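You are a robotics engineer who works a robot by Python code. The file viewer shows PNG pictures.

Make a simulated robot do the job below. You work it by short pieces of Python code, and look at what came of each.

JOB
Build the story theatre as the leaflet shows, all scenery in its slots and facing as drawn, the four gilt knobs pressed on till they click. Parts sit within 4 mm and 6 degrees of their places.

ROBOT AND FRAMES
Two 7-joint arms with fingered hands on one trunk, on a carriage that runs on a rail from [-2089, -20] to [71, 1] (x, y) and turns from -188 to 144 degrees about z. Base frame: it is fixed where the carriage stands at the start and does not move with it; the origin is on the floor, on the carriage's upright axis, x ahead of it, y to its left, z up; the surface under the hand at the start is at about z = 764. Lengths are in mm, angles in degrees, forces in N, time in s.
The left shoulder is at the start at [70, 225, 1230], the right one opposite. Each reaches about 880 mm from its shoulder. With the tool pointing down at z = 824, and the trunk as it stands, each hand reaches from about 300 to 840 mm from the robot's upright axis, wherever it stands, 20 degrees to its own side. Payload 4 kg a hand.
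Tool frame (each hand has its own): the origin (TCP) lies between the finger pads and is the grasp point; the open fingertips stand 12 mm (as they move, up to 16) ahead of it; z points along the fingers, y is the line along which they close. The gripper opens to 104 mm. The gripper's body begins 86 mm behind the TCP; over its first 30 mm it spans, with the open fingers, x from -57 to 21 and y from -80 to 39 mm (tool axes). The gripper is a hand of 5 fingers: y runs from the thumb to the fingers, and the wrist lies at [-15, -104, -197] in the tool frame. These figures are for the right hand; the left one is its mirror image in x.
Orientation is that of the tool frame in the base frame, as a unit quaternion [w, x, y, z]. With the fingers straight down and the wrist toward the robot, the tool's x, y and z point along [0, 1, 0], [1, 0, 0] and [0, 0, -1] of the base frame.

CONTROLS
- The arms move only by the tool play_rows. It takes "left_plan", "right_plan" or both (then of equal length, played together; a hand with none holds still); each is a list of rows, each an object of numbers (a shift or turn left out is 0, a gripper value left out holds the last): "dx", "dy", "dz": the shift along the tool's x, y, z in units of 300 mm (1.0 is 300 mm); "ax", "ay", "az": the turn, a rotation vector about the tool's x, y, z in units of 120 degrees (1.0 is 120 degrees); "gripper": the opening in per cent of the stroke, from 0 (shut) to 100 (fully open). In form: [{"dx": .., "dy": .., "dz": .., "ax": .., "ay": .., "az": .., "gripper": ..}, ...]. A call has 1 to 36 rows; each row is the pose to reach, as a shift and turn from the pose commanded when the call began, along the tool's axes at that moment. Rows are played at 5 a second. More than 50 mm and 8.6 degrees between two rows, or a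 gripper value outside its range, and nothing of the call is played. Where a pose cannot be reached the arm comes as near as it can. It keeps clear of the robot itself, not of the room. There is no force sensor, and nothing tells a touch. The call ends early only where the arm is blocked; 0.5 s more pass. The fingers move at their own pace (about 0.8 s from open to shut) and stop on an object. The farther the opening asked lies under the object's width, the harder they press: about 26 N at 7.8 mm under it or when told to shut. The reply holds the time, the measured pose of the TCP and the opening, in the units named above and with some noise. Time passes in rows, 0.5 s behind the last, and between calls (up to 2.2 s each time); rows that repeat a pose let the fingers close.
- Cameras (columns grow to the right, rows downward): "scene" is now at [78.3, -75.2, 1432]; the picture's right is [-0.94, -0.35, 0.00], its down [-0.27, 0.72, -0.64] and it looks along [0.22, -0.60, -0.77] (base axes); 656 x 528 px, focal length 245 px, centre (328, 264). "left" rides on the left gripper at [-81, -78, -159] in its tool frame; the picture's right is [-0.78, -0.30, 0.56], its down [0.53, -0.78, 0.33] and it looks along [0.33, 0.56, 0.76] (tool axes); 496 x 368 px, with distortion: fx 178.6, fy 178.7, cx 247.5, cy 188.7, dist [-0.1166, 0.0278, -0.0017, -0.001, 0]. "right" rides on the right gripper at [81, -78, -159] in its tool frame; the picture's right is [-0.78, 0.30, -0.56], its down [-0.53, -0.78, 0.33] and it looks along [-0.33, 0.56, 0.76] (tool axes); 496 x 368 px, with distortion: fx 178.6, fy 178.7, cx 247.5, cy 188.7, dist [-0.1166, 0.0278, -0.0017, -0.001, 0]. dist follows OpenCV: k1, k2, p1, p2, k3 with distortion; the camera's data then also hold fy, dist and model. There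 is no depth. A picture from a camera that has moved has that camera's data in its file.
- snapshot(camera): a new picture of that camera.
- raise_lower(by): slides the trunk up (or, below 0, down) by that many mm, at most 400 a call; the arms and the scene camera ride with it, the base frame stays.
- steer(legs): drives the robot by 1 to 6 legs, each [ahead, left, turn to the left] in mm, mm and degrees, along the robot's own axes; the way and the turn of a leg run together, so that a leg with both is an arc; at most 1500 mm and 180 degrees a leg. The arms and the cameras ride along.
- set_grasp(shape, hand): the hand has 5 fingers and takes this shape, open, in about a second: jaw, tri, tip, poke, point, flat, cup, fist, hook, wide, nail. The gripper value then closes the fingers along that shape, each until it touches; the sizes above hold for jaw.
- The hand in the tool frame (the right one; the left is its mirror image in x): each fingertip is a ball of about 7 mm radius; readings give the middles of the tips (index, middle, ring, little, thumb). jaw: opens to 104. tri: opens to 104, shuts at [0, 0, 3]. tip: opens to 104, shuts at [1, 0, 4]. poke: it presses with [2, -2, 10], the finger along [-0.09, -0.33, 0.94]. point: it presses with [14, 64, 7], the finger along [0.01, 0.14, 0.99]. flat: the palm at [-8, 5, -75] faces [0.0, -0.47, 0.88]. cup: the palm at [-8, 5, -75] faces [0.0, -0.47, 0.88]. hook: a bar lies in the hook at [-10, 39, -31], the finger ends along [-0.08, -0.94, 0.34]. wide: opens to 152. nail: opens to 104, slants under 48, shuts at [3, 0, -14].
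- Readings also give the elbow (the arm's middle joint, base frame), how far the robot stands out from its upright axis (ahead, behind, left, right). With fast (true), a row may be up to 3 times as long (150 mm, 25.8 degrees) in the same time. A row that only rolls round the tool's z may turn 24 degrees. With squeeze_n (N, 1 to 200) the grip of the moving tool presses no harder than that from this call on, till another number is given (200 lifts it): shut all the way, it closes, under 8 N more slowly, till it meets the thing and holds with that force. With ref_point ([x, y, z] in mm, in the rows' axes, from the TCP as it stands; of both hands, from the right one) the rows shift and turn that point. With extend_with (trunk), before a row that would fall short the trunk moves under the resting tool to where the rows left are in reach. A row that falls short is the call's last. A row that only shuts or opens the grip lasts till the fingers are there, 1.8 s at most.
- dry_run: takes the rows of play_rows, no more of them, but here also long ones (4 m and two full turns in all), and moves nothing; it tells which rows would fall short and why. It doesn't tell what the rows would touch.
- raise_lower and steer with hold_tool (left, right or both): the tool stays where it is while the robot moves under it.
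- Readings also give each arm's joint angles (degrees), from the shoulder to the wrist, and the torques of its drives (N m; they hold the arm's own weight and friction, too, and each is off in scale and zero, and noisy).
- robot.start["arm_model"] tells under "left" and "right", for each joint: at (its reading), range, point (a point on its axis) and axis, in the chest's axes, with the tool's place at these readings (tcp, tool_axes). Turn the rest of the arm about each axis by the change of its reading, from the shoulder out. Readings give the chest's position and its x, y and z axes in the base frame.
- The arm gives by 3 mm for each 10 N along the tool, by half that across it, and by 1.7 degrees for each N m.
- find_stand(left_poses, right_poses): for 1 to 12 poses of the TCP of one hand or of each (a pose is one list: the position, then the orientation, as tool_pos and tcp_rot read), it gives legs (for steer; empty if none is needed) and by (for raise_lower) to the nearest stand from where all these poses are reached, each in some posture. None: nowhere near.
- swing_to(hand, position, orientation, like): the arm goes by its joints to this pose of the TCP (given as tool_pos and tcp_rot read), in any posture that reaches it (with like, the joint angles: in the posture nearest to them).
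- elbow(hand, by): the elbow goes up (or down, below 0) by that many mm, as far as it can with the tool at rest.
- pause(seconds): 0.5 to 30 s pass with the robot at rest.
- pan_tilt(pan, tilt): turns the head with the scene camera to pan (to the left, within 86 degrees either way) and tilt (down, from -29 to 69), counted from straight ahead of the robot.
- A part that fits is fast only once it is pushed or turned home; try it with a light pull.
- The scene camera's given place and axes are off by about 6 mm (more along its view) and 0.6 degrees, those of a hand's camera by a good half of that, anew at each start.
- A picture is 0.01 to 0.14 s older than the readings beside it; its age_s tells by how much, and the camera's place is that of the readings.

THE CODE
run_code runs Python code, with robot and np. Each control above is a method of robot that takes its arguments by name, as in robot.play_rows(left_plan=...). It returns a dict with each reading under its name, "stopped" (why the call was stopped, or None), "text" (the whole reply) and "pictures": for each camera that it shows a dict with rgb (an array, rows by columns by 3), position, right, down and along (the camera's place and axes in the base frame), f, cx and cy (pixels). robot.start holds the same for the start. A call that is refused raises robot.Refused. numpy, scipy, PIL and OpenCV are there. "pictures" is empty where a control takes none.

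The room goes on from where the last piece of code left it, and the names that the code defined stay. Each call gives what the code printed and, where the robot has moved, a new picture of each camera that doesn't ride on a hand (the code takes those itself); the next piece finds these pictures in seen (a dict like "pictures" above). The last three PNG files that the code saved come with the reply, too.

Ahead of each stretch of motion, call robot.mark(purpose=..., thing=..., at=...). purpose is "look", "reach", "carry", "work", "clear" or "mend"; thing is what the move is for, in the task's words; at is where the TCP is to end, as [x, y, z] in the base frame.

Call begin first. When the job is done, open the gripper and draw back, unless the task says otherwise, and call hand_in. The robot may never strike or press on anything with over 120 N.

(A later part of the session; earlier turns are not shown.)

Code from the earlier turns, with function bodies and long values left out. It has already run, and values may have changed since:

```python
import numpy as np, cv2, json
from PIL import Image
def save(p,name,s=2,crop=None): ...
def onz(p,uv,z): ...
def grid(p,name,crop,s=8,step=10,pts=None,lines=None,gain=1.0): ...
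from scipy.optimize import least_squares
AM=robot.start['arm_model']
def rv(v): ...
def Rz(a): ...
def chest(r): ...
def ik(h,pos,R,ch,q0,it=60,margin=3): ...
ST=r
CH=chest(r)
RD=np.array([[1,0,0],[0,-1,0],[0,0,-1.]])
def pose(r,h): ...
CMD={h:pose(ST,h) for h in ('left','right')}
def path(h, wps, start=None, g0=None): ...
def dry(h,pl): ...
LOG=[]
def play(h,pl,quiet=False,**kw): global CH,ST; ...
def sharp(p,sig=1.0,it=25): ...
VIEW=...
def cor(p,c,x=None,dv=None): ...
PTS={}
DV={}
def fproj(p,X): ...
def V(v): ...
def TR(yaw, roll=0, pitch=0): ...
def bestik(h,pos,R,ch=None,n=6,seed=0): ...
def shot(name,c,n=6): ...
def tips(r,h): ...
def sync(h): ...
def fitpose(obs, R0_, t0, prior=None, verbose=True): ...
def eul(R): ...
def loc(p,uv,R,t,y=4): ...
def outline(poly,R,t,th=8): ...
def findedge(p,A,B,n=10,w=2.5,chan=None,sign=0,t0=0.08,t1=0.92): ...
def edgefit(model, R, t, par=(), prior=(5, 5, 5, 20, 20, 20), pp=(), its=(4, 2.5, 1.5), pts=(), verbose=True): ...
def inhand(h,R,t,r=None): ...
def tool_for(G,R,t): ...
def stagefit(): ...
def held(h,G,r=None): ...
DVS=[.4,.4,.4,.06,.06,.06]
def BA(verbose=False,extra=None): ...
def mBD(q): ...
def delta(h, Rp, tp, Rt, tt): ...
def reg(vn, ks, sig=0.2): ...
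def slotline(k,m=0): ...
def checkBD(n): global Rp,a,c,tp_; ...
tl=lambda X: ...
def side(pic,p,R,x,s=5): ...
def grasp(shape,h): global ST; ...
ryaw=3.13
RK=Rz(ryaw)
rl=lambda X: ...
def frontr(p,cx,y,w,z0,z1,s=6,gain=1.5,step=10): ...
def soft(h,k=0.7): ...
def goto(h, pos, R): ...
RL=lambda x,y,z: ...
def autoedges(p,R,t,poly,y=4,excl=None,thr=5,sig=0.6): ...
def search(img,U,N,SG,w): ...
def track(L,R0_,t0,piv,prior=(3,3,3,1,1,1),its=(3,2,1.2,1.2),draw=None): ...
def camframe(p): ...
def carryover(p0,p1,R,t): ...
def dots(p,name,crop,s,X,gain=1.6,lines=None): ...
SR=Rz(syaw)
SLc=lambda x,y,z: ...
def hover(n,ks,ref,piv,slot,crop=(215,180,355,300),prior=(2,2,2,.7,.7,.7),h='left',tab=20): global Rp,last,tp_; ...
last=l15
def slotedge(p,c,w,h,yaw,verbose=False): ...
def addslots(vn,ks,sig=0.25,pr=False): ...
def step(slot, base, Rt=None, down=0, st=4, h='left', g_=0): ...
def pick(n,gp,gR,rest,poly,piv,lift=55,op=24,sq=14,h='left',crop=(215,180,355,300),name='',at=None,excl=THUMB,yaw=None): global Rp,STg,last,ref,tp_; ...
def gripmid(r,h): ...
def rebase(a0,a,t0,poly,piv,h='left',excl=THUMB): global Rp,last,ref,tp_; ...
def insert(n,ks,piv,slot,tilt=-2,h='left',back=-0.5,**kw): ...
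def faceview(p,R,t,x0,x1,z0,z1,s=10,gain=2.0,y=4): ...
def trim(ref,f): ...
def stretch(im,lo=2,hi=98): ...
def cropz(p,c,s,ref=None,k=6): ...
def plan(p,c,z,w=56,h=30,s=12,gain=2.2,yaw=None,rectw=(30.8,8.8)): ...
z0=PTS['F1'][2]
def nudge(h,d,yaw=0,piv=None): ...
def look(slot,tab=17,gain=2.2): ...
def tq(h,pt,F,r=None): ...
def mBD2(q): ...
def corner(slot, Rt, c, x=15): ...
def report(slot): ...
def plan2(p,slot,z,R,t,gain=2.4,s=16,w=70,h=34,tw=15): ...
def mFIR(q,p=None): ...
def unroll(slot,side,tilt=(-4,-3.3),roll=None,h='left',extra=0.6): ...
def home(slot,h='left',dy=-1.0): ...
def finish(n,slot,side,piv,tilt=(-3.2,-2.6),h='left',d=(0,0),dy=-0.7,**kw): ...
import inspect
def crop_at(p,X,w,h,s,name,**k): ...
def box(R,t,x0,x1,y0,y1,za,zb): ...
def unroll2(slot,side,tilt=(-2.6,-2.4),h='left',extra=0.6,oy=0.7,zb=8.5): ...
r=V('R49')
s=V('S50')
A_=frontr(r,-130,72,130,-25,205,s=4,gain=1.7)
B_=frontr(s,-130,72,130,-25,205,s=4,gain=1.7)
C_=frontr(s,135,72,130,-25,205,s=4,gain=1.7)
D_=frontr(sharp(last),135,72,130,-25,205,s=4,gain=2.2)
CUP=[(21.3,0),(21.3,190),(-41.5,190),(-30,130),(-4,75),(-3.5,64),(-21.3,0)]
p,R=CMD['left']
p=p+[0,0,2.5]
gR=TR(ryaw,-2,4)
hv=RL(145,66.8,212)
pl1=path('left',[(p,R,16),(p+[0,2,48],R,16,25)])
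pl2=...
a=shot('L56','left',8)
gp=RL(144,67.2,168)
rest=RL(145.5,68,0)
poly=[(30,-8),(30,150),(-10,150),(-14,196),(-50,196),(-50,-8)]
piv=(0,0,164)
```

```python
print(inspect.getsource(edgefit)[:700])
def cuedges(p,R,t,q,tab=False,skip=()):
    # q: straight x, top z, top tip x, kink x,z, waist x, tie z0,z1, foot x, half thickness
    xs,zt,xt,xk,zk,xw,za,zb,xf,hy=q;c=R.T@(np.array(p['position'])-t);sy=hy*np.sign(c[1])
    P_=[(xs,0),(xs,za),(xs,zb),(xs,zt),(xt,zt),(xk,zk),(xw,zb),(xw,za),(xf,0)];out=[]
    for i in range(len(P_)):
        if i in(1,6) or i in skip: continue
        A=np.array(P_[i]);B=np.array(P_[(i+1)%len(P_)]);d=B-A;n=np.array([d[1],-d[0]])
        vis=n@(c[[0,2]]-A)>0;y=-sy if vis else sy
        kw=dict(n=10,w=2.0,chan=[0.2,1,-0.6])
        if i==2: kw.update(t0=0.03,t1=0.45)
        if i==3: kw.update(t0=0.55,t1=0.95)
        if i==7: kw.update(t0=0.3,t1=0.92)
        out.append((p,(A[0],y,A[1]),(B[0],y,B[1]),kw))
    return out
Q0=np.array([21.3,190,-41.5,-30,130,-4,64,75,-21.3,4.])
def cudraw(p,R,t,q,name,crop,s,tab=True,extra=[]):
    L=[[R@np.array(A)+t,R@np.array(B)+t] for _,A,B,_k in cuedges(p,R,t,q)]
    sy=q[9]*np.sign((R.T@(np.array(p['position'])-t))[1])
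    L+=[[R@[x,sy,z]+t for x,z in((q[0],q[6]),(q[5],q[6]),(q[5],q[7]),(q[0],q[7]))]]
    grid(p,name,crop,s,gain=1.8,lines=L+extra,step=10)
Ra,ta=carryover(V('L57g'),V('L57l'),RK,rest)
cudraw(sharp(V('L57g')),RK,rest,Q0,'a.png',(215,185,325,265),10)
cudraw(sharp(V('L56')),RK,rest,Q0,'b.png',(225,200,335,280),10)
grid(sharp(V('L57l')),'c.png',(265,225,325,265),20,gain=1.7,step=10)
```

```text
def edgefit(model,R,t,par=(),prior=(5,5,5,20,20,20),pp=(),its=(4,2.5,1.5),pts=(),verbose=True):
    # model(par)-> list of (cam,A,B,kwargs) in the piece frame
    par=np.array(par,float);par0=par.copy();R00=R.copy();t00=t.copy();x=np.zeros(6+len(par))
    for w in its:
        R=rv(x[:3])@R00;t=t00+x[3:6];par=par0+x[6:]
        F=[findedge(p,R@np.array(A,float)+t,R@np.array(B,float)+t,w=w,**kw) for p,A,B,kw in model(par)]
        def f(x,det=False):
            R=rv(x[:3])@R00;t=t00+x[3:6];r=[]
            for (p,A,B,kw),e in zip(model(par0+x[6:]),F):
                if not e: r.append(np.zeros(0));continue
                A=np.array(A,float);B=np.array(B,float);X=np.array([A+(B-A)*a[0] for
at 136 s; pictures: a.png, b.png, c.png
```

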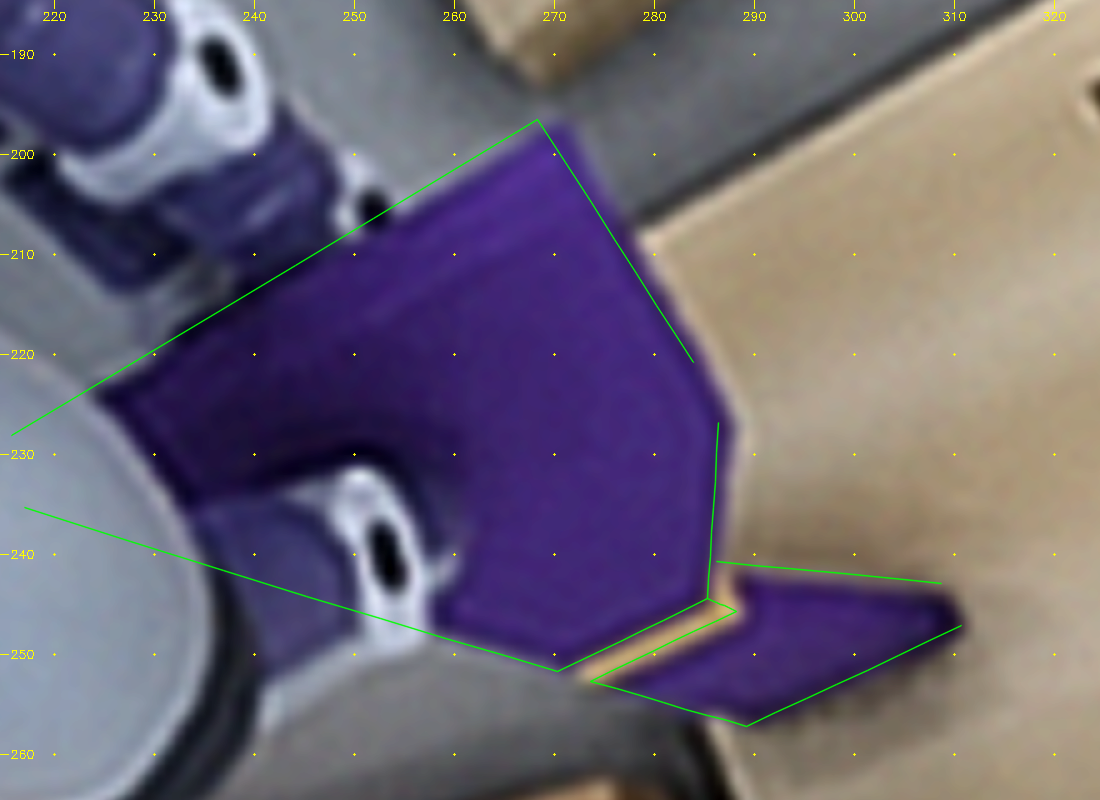

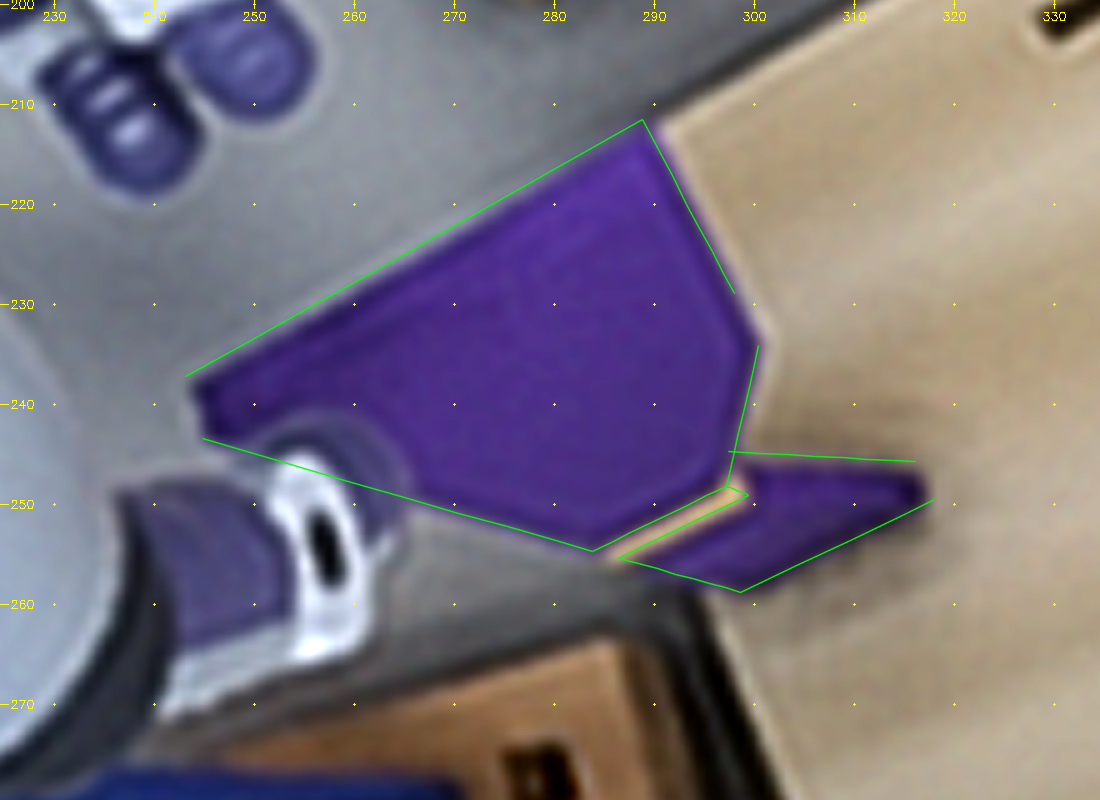

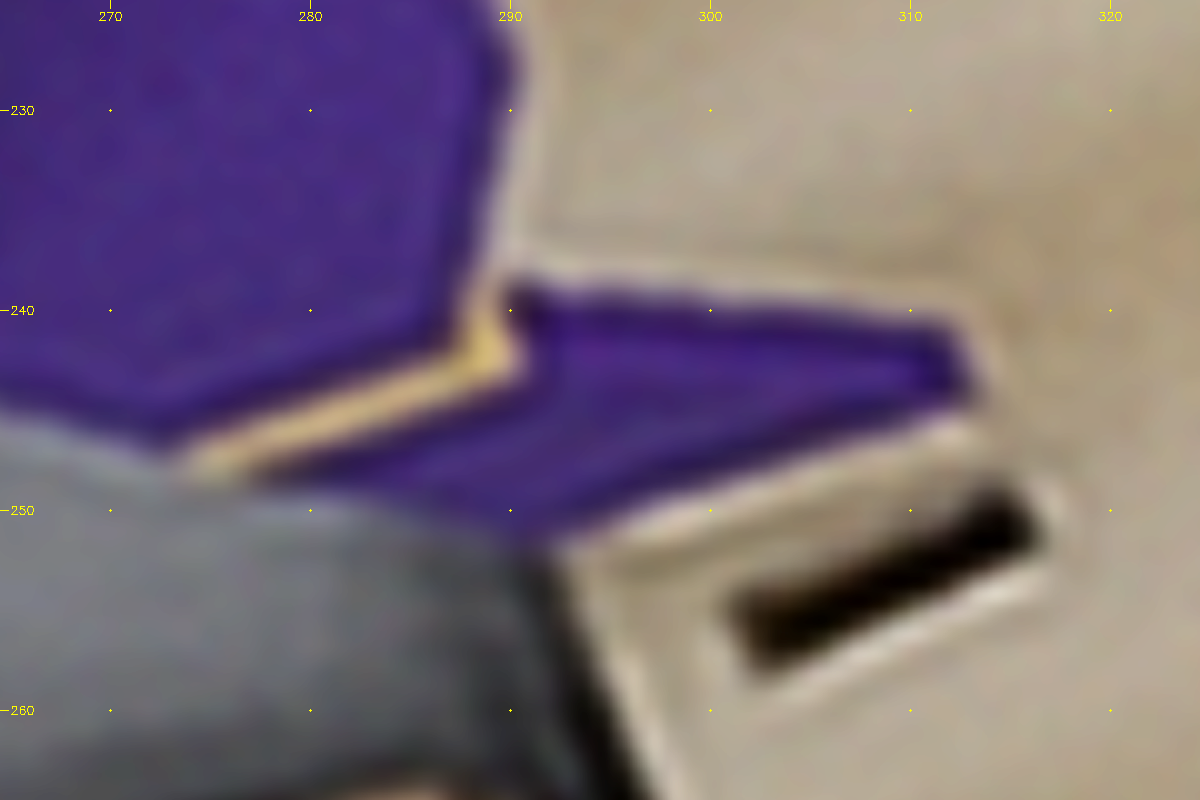

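```python
def slotsin(a,names):
    out={}
    for k,(c,w) in names.items():
        e=slotedge(a,c,w,9,ryaw)
        if e is not None: out[k]=(np.round(rl(e[0])[:2],1).tolist(),round(e[2],1),round(e[3],1))
    return out
save(V('L57l'),'a.png',2.4)
print({k:np.round(rl(PTS[k]),1).tolist() for k in PTS if k in('f1','f2','RFR','RBL','RFL','RBR','SBR','c2TLb','c2TRb')})
a=V('L57l')
for uv in [(352,232),(330,202),(309,253)]: print(uv,rl(onz(a,uv,789)))
def cumodel(views,skip={}):
    def m(q):
        out=[]
        for k,p in views.items():
            out+=cuedges(p,Rm_,tm_,q,skip=skip.get(k,()))
            sy=q[9]*np.sign((Rm_.T@(np.array(p['position'])-tm_))[1])
            if 't' not in skip.get(k,()):
                out+=[(p,(q[0],sy,z),(q[5],sy,z),dict(n=6,w=1.5,chan=[0.5,1,-0.6],sign=sg*int(np.sign(sy)),t0=0.2,t1=0.8)) for z,sg in((q[6],-1),(q[7],1))]
        return out
    return m
Rm_,tm_=RK,rest
Rf,tf,Q1=edgefit(cumodel({'a':V('L56'),'b':V('L54'),'c':V('L53'),'d':V('S50')},{'b':(3,4),'c':(3,4),'d':('t',)}),RK,rest,Q0,prior=(1.5,1.5,1.5,2,2,.2),pp=(.05,3,3,3,5,2,2,2,2,.2),its=(2.5,2,1.5))
print(rl(tf),eul(RK.T@Rf))
```

```text
{'RFR': [-175.6, 233.7, 2.0], 'RBL': [175.0, -23.9, -1.7], 'SBR': [194.0, 70.8, 3.6], 'f1': [44.4, 67.8, 142.6], 'f2': [-45.2, 66.6, 142.3], 'RFL': [173.1, 234.3, -2.0], 'RBR': [-175.0, -25.6, 2.3], 'c2TLb': [-99.1, 64.8, 192.9], 'c2TRb': [-162.3, 64.4, 189.8]}
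(352, 232) [51.5 69.9  0. ]
(330, 202) [56.4 -3.2  0. ]
(309, 253) [141.6  70.3   0. ]
Traceback (most recent call last):
  File "code97", line 23, in <module>
    Rf,tf,Q1=edgefit(cumodel({'a':V('L56'),'b':V('L54'),'c':V('L53'),'d':V('S50')},{'b':(3,4),'c':(3,4),'d':('t',)}),RK,rest,Q0,prior=(1.5,1.5,1.5,2,2,.2),pp=(.05,3,3,3,5,2,2,2,2,.2),its=(2.5,2,1.5))
             ~~~~~~~^^^^^^^^^^^^^^^^^^^^^^^^^^^^^^^^^^^^^^^^^^^^^^^^^^^^^^^^^^^^^^^^^^^^^^^^^^^^^^^^^^^^^^^^^^^^^^^^^^^^^^^^^^^^^^^^^^^^^^^^^^^^^^^^^^^^^^^^^^^^^^^^^^^^^^^^^^^^^^^^^^^^^^^^^^^^^^^^^^^
  File "code24", line 26, in edgefit
    F=[findedge(p,R@np.array(A,float)+t,R@np.array(B,float)+t,w=w,**kw) for p,A,B,kw in model(par)]
       ~~~~~~~~^^^^^^^^^^^^^^^^^^^^^^^^^^^^^^^^^^^^^^^^^^^^^^^^^^^^^^^^
TypeError: findedge() got multiple values for keyword argument 'w'
at 136 s; pictures: a.png
```

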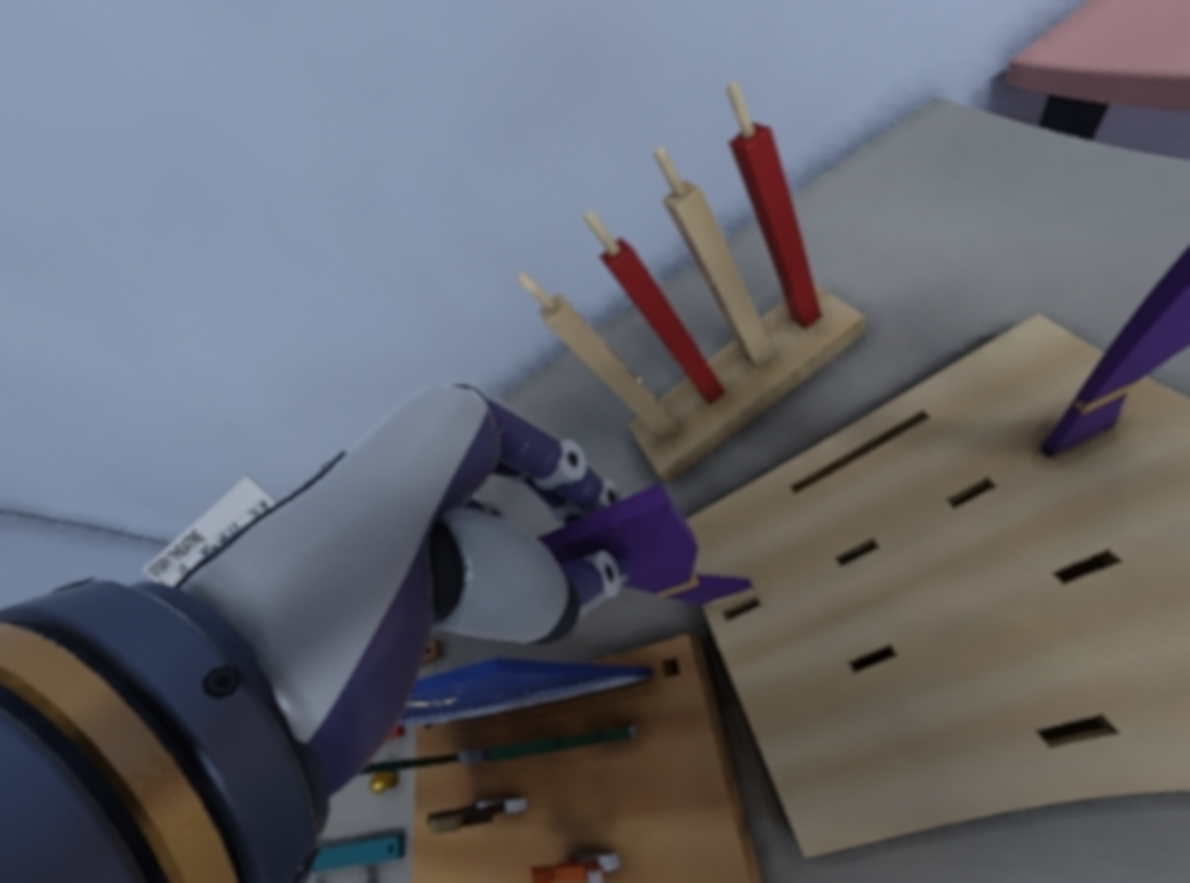

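```python
_ce=cuedges
def cuedges(p,R,t,q,skip=()):
    out=_ce(p,R,t,q,skip=skip)
    for o in out: o[3].pop('w')
    return out
def cumodel(views,Rm_,tm_,skip={},q0=None):
    def m(q):
        q=q if q0 is None else q0;out=[]
        for k,p in views.items():
            out+=cuedges(p,Rm_,tm_,q,skip=skip.get(k,()))
            sy=q[9]*np.sign((Rm_.T@(np.array(p['position'])-tm_))[1])
            if 't' not in skip.get(k,()):
                out+=[(p,(q[0],sy,z),(q[5],sy,z),dict(n=6,chan=[0.5,1,-0.6],sign=sg*int(np.sign(sy)),t0=0.2,t1=0.8)) for z,sg in((q[6],-1),(q[7],1))]
        return out
    return m
RS={'f1':(RL(44.5,68,0),31),'f2':(RL(-44.5,68,0),31),'mo':(RL(67,140,0),31),'co':(RL(-67,140,0),31),'fx':(RL(-1,209.3,0),31),'c1':(RL(142.6,70,0),31)}
for k in('L47','L48l','L56','L57g','L57l','S50','R49'): print(k,slotsin(V(k),RS))
Rf,tf,Q1=edgefit(cumodel({'a':V('L56'),'b':V('L54'),'c':V('L53'),'d':V('S50')},RK,rest,{'b':(3,4),'c':(3,4),'d':('t',)}),RK,rest,Q0,prior=(1.5,1.5,1.5,2,2,.2),pp=(.05,3,3,3,5,2,2,2,2,.2),its=(2.5,2,1.5))
print(rl(tf),eul(RK.T@Rf))
```

```text
L47 {'f2': ([-45.4, 68.3], np.float64(31.4), np.float64(7.5)), 'co': ([-65.8, 138.4], np.float64(31.0), np.float64(7.9))}
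L48l {'f1': ([44.4, 69.5], np.float64(31.7), np.float64(8.0)), 'f2': ([-45.9, 69.0], np.float64(30.8), np.float64(7.5)), 'co': ([-66.0, 139.1], np.float64(31.4), np.float64(7.9)), 'fx': ([-1.2, 209.5], np.float64(31.4), np.float64(7.9)), 'c1': ([141.7, 68.0], np.float64(31.4), np.float64(13.3))}
L56 {'f1': ([44.2, 68.8], np.float64(30.7), np.float64(7.3)), 'f2': ([-45.8, 68.7], np.float64(31.3), np.float64(7.2)), 'co': ([-66.2, 138.8], np.float64(31.1), np.float64(7.3)), 'fx': ([-1.3, 209.1], np.float64(31.2), np.float64(8.0))}
L57g {'f1': ([43.0, 69.6], np.float64(31.3), np.float64(7.7)), 'f2': ([-47.2, 69.3], np.float64(31.5), np.float64(7.9)), 'co': ([-67.5, 139.9], np.float64(31.5), np.float64(7.5)), 'fx': ([-2.5, 210.1], np.float64(31.4), np.float64(8.1))}
L57l {'f1': ([42.4, 70.2], np.float64(31.0), np.float64(7.3)), 'f2': ([-47.9, 70.0], np.float64(31.3), np.float64(7.3)), 'co': ([-68.4, 140.3], np.float64(31.2), np.float64(7.3)), 'fx': ([-3.5, 210.7], np.float64(31.2), np.float64(7.9)), 'c1': ([142.6, 70.9], np.float64(31.1), np.float64(7.0))}
S50 {'f1': ([44.4, 68.8], np.float64(31.9), np.float64(8.3)), 'f2': ([-45.9, 68.6], np.float64(32.2), np.float64(8.1)), 'mo': ([73.7, 138.5], np.float64(32.0), np.float64(8.2)), 'co': ([-65.9, 138.6], np.float64(32.8), np.float64(8.1)), 'fx': ([-1.2, 208.3], np.float64(32.1), np.float64(8.7))}
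R49 {'f1': ([44.5, 68.9], np.float64(31.9), np.float64(8.1)), 'f2': ([-45.6, 68.5], np.float64(31.7), np.float64(8.3)), 'co': ([-65.2, 138.7], np.float64(31.8), np.float64(8.7)), 'fx': ([-0.8, 208.7], np.float64(32.0), np.float64(7.8))}
edges [(8, 0.03, 0.53), (10, -0.02, 0.2), (10, -0.07, 0.14), (10, -0.1, 0.02), (10, -0.25, 0.24), (10, 0.07, 0.09), (10, 0.21, 0.13), (6, -0.58, 0.03), (6, 0.64, 0.04), (10, -0.09, 0.1), (10, -0.12, 0.03), (4, 0.42, 0.17), (10, -0.08, 0.14), (10, -0.02, 0.08), (6, -0.04, 0.01), (6, -0.1, 0.02), (10, 0.01, 0.1), (10, 0.08, 0.07), (5, 0.16, 0.19), (10, -0.11, 0.14), (10, -0.15, 0.1), (6, 0.15, 0.02), (6, 0.1, 0.03), (10, 0.12, 0.46), (10, 0.17, 0.34), (10, 0.03, 0.05), (10, 0.31, 0.05), (10, 0.19, 0.06), (10, 0.06, 0.1), (10, 0.06, 0.15)]
eul(yaw,x,y) [3.17, 0.01, 0.07] t [ 152.6 -529.8  789.7] par [ 21.3 189.3 -41.6 -29.7 129.9  -1.5  64.   74.4 -19.1   4. ] sd [0.12, 0.09, 0.39, 0.16, 0.15, 0.2, 0.05, 0.81, 0.37, 0.52, 1.72, 0.28, 0.22, 0.22, 0.28, 0.13]
[144.4  69.    0.7] [0.  0.  0.1]
at 136 s; pictures: none, as the robot has not moved
```

```python
QC=Q1.copy();QC[[0,2,3,5,8]]-=0.6;restC=tf+RK@[0.6,0,0]
def cufit(a,R,t,piv,prior=(3,3,5,1.5,1.5,.3),its=(3.5,2,1.5),skip=(),verbose=True,more=()):
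    piv=np.array(piv,float);vs={'a':a};vs.update({i:m for i,m in enumerate(more)})
    m0=cumodel(vs,R,t,{'a':skip},QC)
    m=lambda q:[(p,np.array(A)-piv,np.array(B)-piv,kw) for p,A,B,kw in m0(q)]
    R1,c,_=edgefit(m,R,R@piv+t,(),prior=prior,pp=(),its=its,verbose=verbose)
    return R1,c-R1@piv
def regrack(vn):
    # shift a view so that the empty rack slots fall on their places
    a=V(vn);K={'f1':RL(44.4,68.9,0),'f2':RL(-45.7,68.7,0),'co':RL(-65.8,138.8,0),'fx':RL(-1.2,209.1,0)};c,p,_=VIEW[vn];X=[];U=[]
    for k in K:
        e=slotedge(a,K[k],31,9,ryaw)
        if e is not None: X.append(K[k]);U.append(e[1])
    X=np.array(X);U=np.array(U)
    s=least_squares(lambda d:np.r_[((fproj(cor(p,c,dv=d),X)-U)/0.2).ravel(),d/DVS],np.zeros(6),loss='soft_l1',f_scale=2);DV[vn]=s.x;print(vn,len(X),np.round(s.x,2));return V(vn)
ag=regrack('L57g');al=regrack('L57l');print(slotsin(al,RS))
Rg,tg=cufit(ag,RK,restC,(0,0,0),prior=(2,2,2,.5,.5,.1));print(rl(tg),eul(RK.T@Rg))
Rp,tp_=carryover(ag,al,Rg,tg);Rp=rv([-1.5,0,0])@rv([0,1.2,0])@Rz(-4)@Rp if False else Rp
R_,t_=carryover(ag,al,Rg,tg);c=R_@piv+t_;R_=Rz(-5)@rv([-1.6,1.2,0])@R_;t_=c+[-2,0,0]-R_@piv
Rp,tp_=cufit(al,R_,t_,piv,prior=(3,3,5,2,2,.4));print(rl(tp_),eul(RK.T@Rp));last=al
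cudraw(sharp(al),Rp,tp_,QC,'a.png',(215,185,325,265),10)
G=inhand('left',Rp,tp_);print(G[0].round(3),G[0]@piv+G[1])
```

```text
L57g 4 [ 0.7 -0.5 -0.4 -0.1 -0.1  0. ]
L57l 4 [ 1.  -0.7 -0.3 -0.1 -0.2  0. ]
{'f1': ([44.5, 68.9], np.float64(30.9), np.float64(7.4)), 'f2': ([-45.6, 68.6], np.float64(31.2), np.float64(7.3)), 'co': ([-66.1, 138.9], np.float64(31.1), np.float64(7.3)), 'fx': ([-1.3, 209.1], np.float64(31.1), np.float64(7.9)), 'c1': ([144.7, 69.4], np.float64(31.1), np.float64(7.0))}
edges [(8, -0.14, 0.37), (9, 0.14, 0.51), (9, -0.05, 0.26), (10, -0.01, 0.09), (10, -0.03, 0.2), (10, 0.02, 0.13), (10, 0.12, 0.19), (6, -0.53, 0.05), (6, 0.48, 0.02)]
eul(yaw,x,y) [1.35, 0.4, 0.15] t [ 153.1 -529.6  789.7] par [] sd [0.08, 0.1, 0.32, 0.25, 0.14, 0.1]
[144.9  69.2   0.7] [-1.8  0.4  0.2]
edges [(8, -0.05, 0.48), (10, -0.02, 0.34), (10, 0.08, 0.16), (10, 0.01, 0.2), (10, 0.16, 0.15), (10, -0.17, 0.05), (10, -0.22, 0.13), (6, -0.77, 0.05), (6, 0.37, 0.08)]
eul(yaw,x,y) [-5.11, -1.97, 0.83] t [ 151.9 -529.5 1004.7] par [] sd [0.08, 0.12, 0.3, 0.15, 0.22, 0.39]
[140.6  64.1  51.8] [-8.2 -2.   0.8]
[[ 1.   0.1 -0. ]
 [ 0.1 -1.   0. ]
 [-0.  -0.  -1. ]] [-0.2 -1.2  1. ]
at 136 s; pictures: a.png
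```

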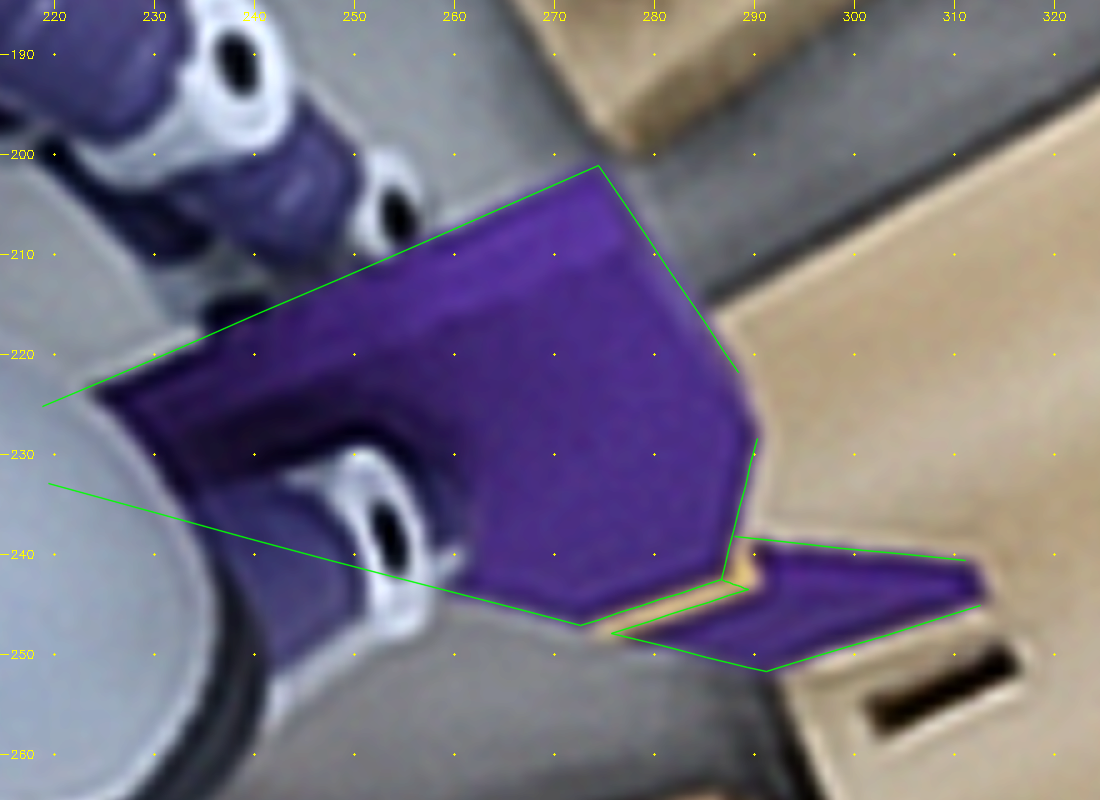

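```python
soft('left');slot='C1';TD=17
Rt=SR@rv([-2.0,0,0])@rv([0,-6,0]);Rm=Rz(-4)@rv([-2,0,0])@rv([0,-2,0])
w1=tool_for(G,Rm,(160,-420,852));w1b=tool_for(G,Rm,(200,-355,856));w2=tool_for(G,Rm,(280,-322,856));w2b=tool_for(G,Rt,corner(slot,Rt,(-60,12,30),-15))
w3=tool_for(G,Rt,corner(slot,Rt,(-16,1,17),-15));w4=tool_for(G,Rt,corner(slot,Rt,(-12.5,0,8),-15))
pl=path('left',[(*w1,0,38),(*w1b,0,40),(*w2,0,42),(*w2b,0,42),(*w3,0,24),(*w4,0,10)]);print(w4[0],len(pl));d=dry('left',pl);print(d)
if 'every row' in d:
    robot.mark(purpose="carry",thing="left curtain",at=[float(x) for x in tool_for(G,SR,PTS[slot])[0]])
    play('left',pl)
    def cuhover(n,ks,slot,h='left',crop=None,skip=(),prior=(3,3,5,1.5,1.5,.3)):
        global Rp,tp_,last
        nm=h[0].upper()+n;shot(nm,h,8);a=reg(nm,ks)
        R_,t_=carryover(last,a,Rp,tp_);Rp,tp_=cufit(a,R_,t_,piv,prior=prior,skip=skip);last=a
        print('piece eul',eul(SR.T@Rp),'base offset',SR.T@(tp_-PTS[slot]));report(slot)
        f=sharp if h=='left' else (lambda x:x)
        cudraw(f(a),Rp,tp_,QC,'a.png',crop or (215,185,325,265),10,extra=[slotline(slot)])
        Image.fromarray(plan2(f(a),slot,z0,Rp,tp_)).save('b.png')
    KS=['C2','PFR','PFL','PBR','PBL']
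    shot('L58','left',8);save(V('L58'),'c.png',2.4)
```

```text
[ 501.7 -341.8  982.7] 17
left hand would fall short: row 6, 7, 8, 9, 10, 11, 12, 13, 14, 15, 16, 17 (row 6: joint 4 at its end (1 is at the shoulder); short by 5.0 mm and 0.0 degrees; another posture of the arm reaches the last pose; with extend_with the robot looks for a place from which the rows are in reach)
left fingertips at the last pose, as now bent (base frame): [[490.0, -348.0, 978.0], [508.0, -350.0, 979.0], [521.0, -330.0, 1048.0], [532.0, -329.0, 1055.0], [502.0, -333.0, 978.0]]
at 136 s; pictures: scene
```

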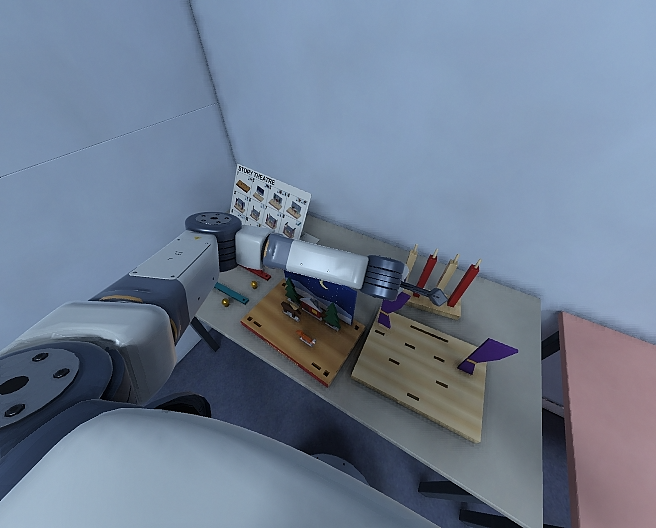

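```python
def follow(h,pl,ch,q=None):
    q=np.array(ST[h+'_joint angles'] if q is None else q,float);rg=np.array(AM[h]['range']);out=[]
    for p,R,g_ in pl:
        q,e=ik(h,p,R,ch,q);out.append((q,e,min((q-rg[:,0]).min(),(rg[:,1]-q).min())))
    return out
for dz in (0,60,110):
    o=follow('left',pl,(CH[0]+[0,0,dz],CH[1]));print(dz,[(int(a[0][3]),int(a[2]),int(a[1])) for a in o]);print(o[-1][0])
for dz in (0,60,110):
    ch=(CH[0]+[0,0,dz],CH[1])
    print(dz,'right rack2',int(bestik('right',RL(-119,68,168),TR(3,0,4),ch)[0]),'C2 176',[int(bestik('right',PTS['C2']+[0,0,z],TR(176,r,4),ch)[0]) for z in(168,200) for r in(-6,6)],
     'posts L',[int(bestik('left',PTS[k]+[0,0,-60],TR(10,0,4),ch)[0]) for k in('T1','T2','T3','T4')],'posts R',[int(bestik('right',PTS[k]+[0,0,-60],TR(10,0,4),ch)[0]) for k in('T1','T2','T3','T4')],
     'holes L',[int(bestik('left',PTS[k]+[0,0,190],TR(-4,0,4),ch)[0]) for k in('PBL','PBR','PFL','PFR')],'holes R',[int(bestik('right',PTS[k]+[0,0,190],TR(-4,0,4),ch)[0]) for k in('PBR','PFR')])
```

```text
0 [(115, 28, 0), (121, 22, 0), (126, 17, 0), (131, 12, 0), (137, 6, 0), (141, 3, 15), (141, 3, 31), (141, 3, 45), (141, 3, 57), (141, 3, 55), (141, 3, 47), (141, 3, 34), (141, 3, 18), (141, 3, 1), (137, 6, 0), (133, 10, 0), (131, 12, 0)]
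[-43.9  58.2  23.2 131.9  32.5 -51.6  30.9]
60 [(110, 33, 0), (115, 28, 0), (120, 23, 0), (125, 18, 0), (131, 12, 0), (137, 6, 0), (140, 3, 0), (141, 3, 11), (141, 3, 22), (141, 3, 18), (141, 3, 10), (140, 3, 0), (137, 6, 0), (134, 9, 0), (130, 13, 0), (126, 17, 0), (124, 19, 0)]
[  2.3  90.7 -51.6 124.9  -2.6 -37.2  88.9]
110 [(104, 39, 0), (109, 34, 0), (114, 29, 0), (119, 24, 0), (125, 18, 0), (130, 13, 0), (133, 10, 0), (135, 8, 0), (137, 6, 0), (136, 7, 0), (135, 8, 0), (133, 10, 0), (130, 13, 0), (127, 16, 0), (123, 20, 0), (119, 24, 0), (117, 26, 0)]
[  56.2   83.8 -112.3  117.8  -13.3  -37.4   99.8]
0 right rack2 28 C2 176 [14, 6, 15, 7] posts L [26, 16, -6, -41] posts R [24, 32, 38, 44] holes L [49, 27, 25, -24] holes R [17, 7]
60 right rack2 35 C2 176 [12, 3, 13, 4] posts L [23, 9, -20, -52] posts R [20, 28, 35, 40] holes L [55, 33, 31, 6] holes R [22, 12]
110 right rack2 42 C2 176 [9, -9, 11, -3] posts L [17, -13, -36, -67] posts R [13, 23, 31, 36] holes L [62, 40, 38, 14] holes R [21, 14]
at 136 s; pictures: none, as the robot has not moved
```

```python
robot.mark(purpose="carry",thing="left curtain",at=[float(x) for x in tool_for(G,SR,PTS[slot])[0]])
def trunk(by,**kw):
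    global ST,CH
    old={h:pose(ST,h) for h in('left','right')};r=robot.raise_lower(by=by,**kw);ST=r;CH=chest(r);LOG.append(r['text'])
    for h in old:
        p,R=pose(r,h);CMD[h]=(CMD[h][0]+[0,0,p[2]-old[h][0][2]],CMD[h][1]);print(h,p-old[h][0])
    print(r['stopped'],r['chest position'])
trunk(110)
w1=tool_for(G,Rm,(165,-430,905));w1b=tool_for(G,Rm,(205,-362,875));w2=tool_for(G,Rm,(285,-332,852))
pl=path('left',[(*w1,0,42),(*w1b,0,44),(*w2,0,44),(*w2b,0,42),(*w3,0,24),(*w4,0,10)]);print(w4[0],len(pl));d=dry('left',pl);print(d)
def cuhover(n,ks,slot,h='left',crop=None,skip=(),prior=(3,3,5,1.5,1.5,.3)):
    global Rp,tp_,last
    nm=h[0].upper()+n;shot(nm,h,8);a=reg(nm,ks)
    R_,t_=carryover(last,a,Rp,tp_);Rp,tp_=cufit(a,R_,t_,piv,prior=prior,skip=skip);last=a
    print('piece eul',eul(SR.T@Rp),'base offset',SR.T@(tp_-PTS[slot]));report(slot)
    f=sharp if h=='left' else (lambda x:x)
    cudraw(f(a),Rp,tp_,QC,'a.png',crop or (215,185,325,265),10,extra=[slotline(slot)])
    Image.fromarray(plan2(f(a),slot,z0,Rp,tp_)).save('b.png')
if 'every row' in d:
    play('left',pl)
    shot('L58','left',8);save(V('L58'),'c.png',2.4)
```

```text
left [  0.7  -0.6 108.7]
right [  0.4  -0.6 110.4]
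None [65.9, 1.2, 1440.0]
[ 501.7 -341.8  982.7] 16
every row is in reach
left fingertips at the last pose, as now bent (base frame): [[495.0, -349.0, 981.0], [509.0, -350.0, 982.0], [523.0, -331.0, 1052.0], [533.0, -329.0, 1058.0], [502.0, -333.0, 982.0]]
left t 141.4 pos [ 504.1 -342.7  986.6] err [ 2.4 -0.9  3.9] rot err [0.08, 0.2, 0.1] open 2.3 q [54.2, 84.7, -109.2, 117.8, -11.7, -36.4, 98.0] tq [4.52, 4.58, 3.52, 2.88, -0.81, -0.28, 0.01] elb [634.0, -51.7, 1409.4] chestz 1441.6
at 141 s; pictures: scene, c.png
```

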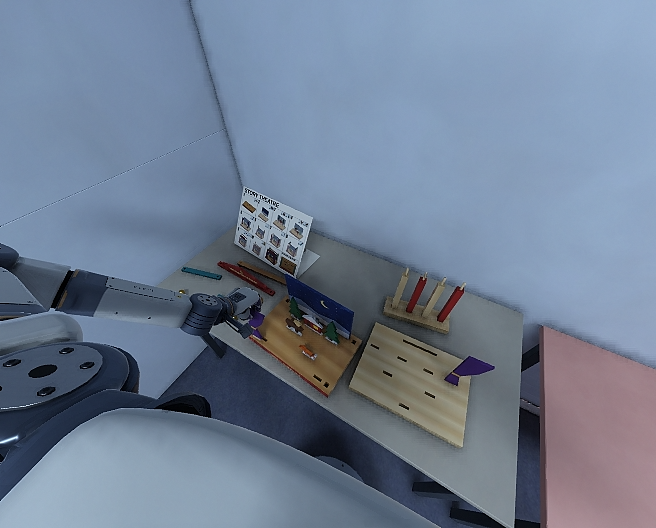

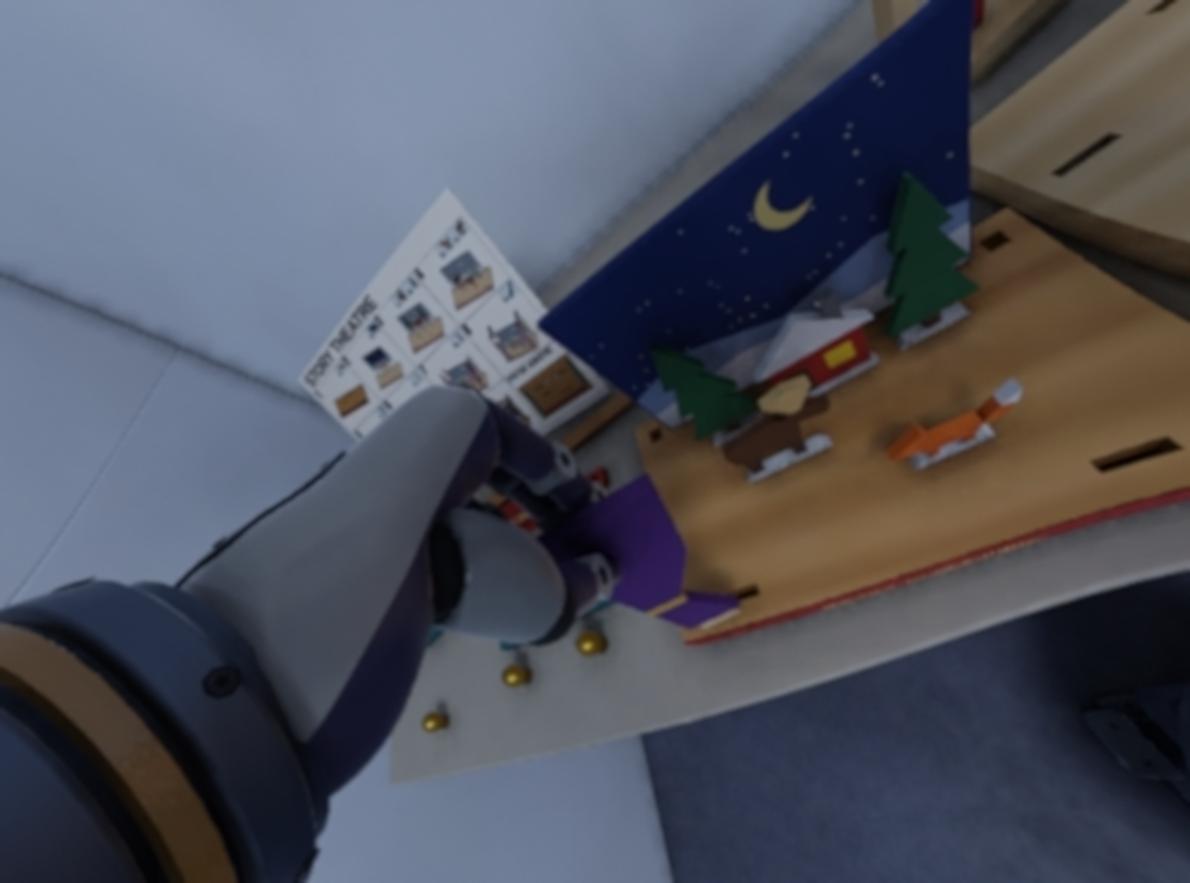

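```python
a=reg('L58',['C2','PBR','PBL']);R_,t_=carryover(last,a,Rp,tp_)
cudraw(sharp(a),R_,t_,QC,'a.png',(215,185,325,275),10,extra=[slotline(slot),slotline('PFL')]);print(ST['left_fingertips'],tq('left',tp_,[0,0,5]))
```

```text
L58 dv [0.15, 0.63, -0.29, 0.1, -0.01, -0.03] res 0.12
[[-5.7, 7.4, 3.6], [11.6, 7.4, 3.1], [26.5, -3.6, -66.6], [37.0, -6.0, -71.5], [2.9, -10.0, 2.5]] [-2.4  0.6 -2.4 -2.1 -0.1 -1.1 -1.3]
at 141 s; pictures: a.png
```

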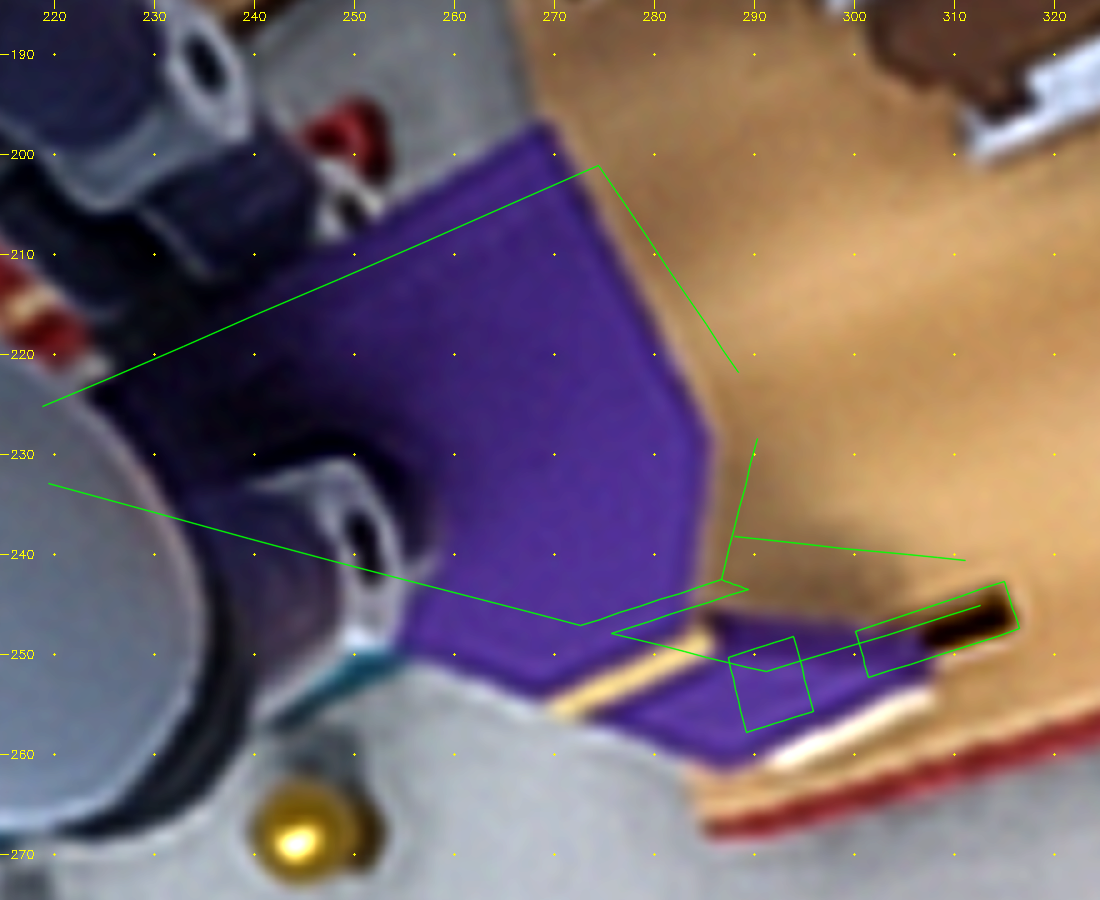

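```python
def cuinit(a,R_,t_,uvs,sy=4):
    ms=[(QC[2],-sy,QC[1]),(QC[3],sy,QC[4]),(QC[8],sy,0),(QC[0],sy,0)];pv=np.array(piv,float)
    R1,c=fitpose([(a,np.array(m)-pv,np.array(u,float)) for m,u in zip(ms,uvs) if u is not None],R_,R_@pv+t_,prior=(6,6,10,2,2,.5));return R1,c-R1@pv
R1,t1=cuinit(a,R_,t_,[(269,196.5),(286,229),(309,251.5),(287,262)])
Rp,tp_=cufit(a,R1,t1,piv,prior=(3,3,5,2,2,.3));last=a
print('piece eul',eul(SR.T@Rp),'base offset',SR.T@(tp_-PTS[slot]));report(slot);G=inhand('left',Rp,tp_);print(eul(G[0]@RD),G[0]@piv+G[1])
cudraw(sharp(a),Rp,tp_,QC,'a.png',(215,185,325,275),10,extra=[slotline(slot),slotline('PFL')])
Image.fromarray(faceview(sharp(a),Rp,tp_,-45,45,-40,40,s=10,gain=1.8)).save('b.png')
```

```text
res [ 0.2  0.1 -0.1 -0.3 -0.6  0.4  1.  -0.2] sd [0.53, 0.26, 1.37, 0.39, 0.95, 0.51]
edges [(10, 0.02, 0.53), (10, -0.08, 0.58), (9, 0.01, 0.09), (10, -0.03, 0.04), (10, 0.22, 0.19), (10, -0.19, 0.26), (10, -0.11, 0.08), (6, -0.49, 0.12), (6, 0.53, 0.06)]
eul(yaw,x,y) [5.87, 0.93, -8.52] t [ 507.  -341.6  984.8] par [] sd [0.12, 0.1, 0.33, 0.18, 0.22, 0.33]
piece eul [ 9.7  0.9 -8.5] base offset [12.5 12.5 30.6]
low corners [array([29.6, 15.7, 16. ]), array([ 0.3, 10.7, 11.6])]
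[-0.9  6.   4.2] [ 2.8 -1.   1.9]
at 141 s; pictures: a.png, b.png
```

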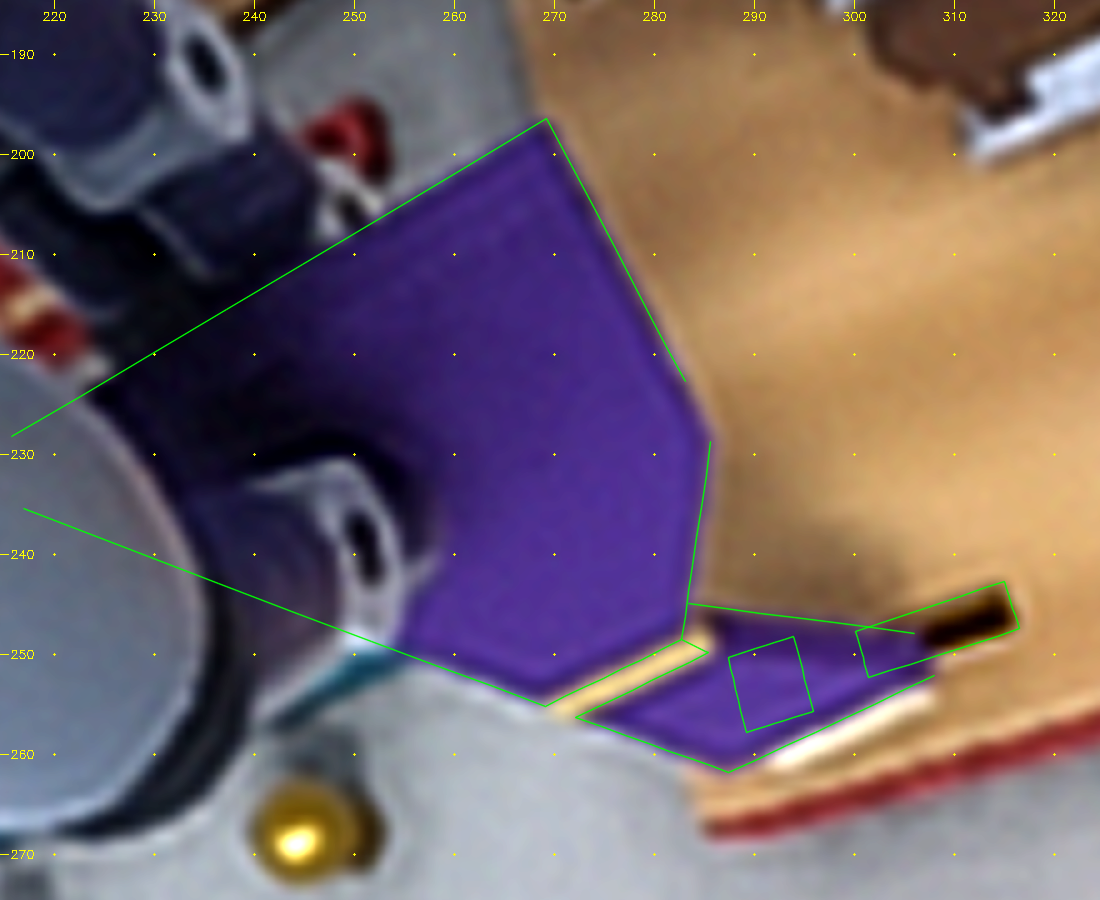

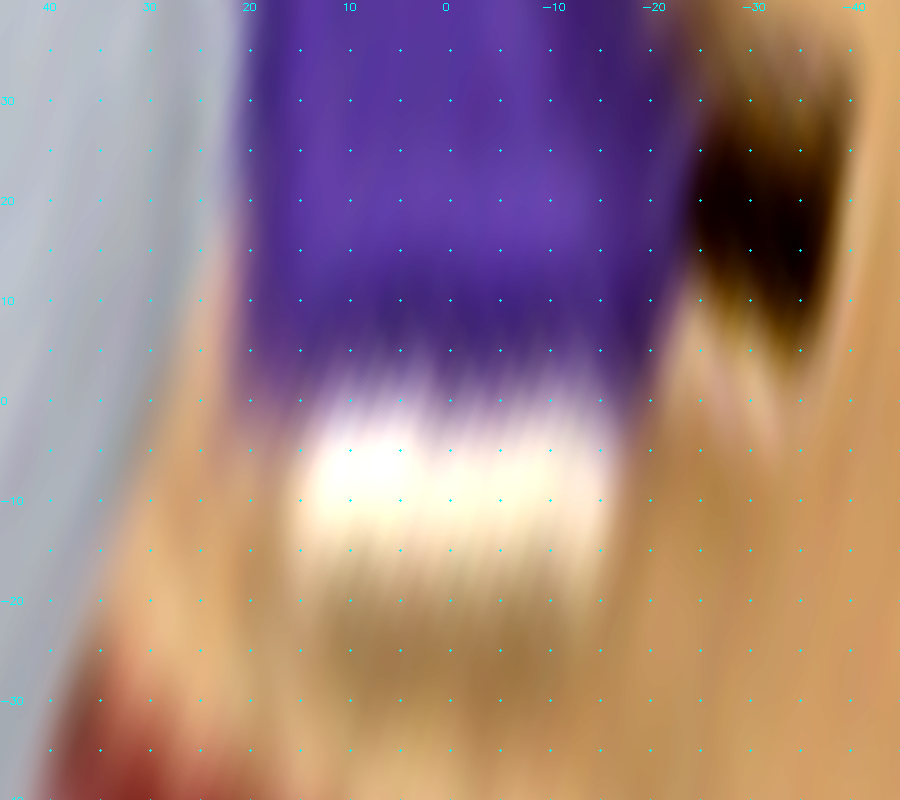

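```python
Rt=SR@rv([-0.5,0,0])@rv([0,-6.5,0])
w=delta('left',Rp,tp_,Rt,corner(slot,Rt,(-12.3,0,5),-15));print(w[0]-CMD['left'][0])
play('left',path('left',[(w[0]+[0,0,3],w[1],0,4),(*w,0,4)]))
KS=['C2','PBR','PBL']
cuhover('59',KS,slot,crop=(215,185,325,275))
```

```text
[-7.2 -3.2 -6.1]
left t 142.7 pos [ 497.7 -345.6  978.3] err [ 3.3 -0.5  1.8] rot err [0.14, -0.13, -0.22] open 1.9 q [52.3, 84.8, -108.4, 114.1, -22.4, -25.7, 101.6] tq [5.04, 5.16, 3.16, 2.76, -0.46, -0.25, -0.02] elb [633.7, -49.1, 1405.6] chestz 1441.6
L59 dv [-0.25, 0.57, 0.07, 0.06, 0.05, -0.03] res 0.11
edges [(10, 0.02, 0.49), (10, 0.02, 0.24), (9, 0.05, 0.09), (10, -0.05, 0.07), (10, 0.19, 0.23), (10, -0.11, 0.12), (10, -0.18, 0.12), (6, -0.58, 0.07), (6, 0.38, 0.03)]
eul(yaw,x,y) [-4.94, -0.33, -6.84] t [ 499.8 -345.5  975.9] par [] sd [0.11, 0.1, 0.31, 0.14, 0.21, 0.29]
piece eul [-1.1 -0.3 -6.8] base offset [ 1.6  0.2 21.1]
low corners [array([18.5, -0.2,  6. ]), array([-11.2,   0.3,   2.4])]
at 143 s; pictures: scene, a.png, b.png
```

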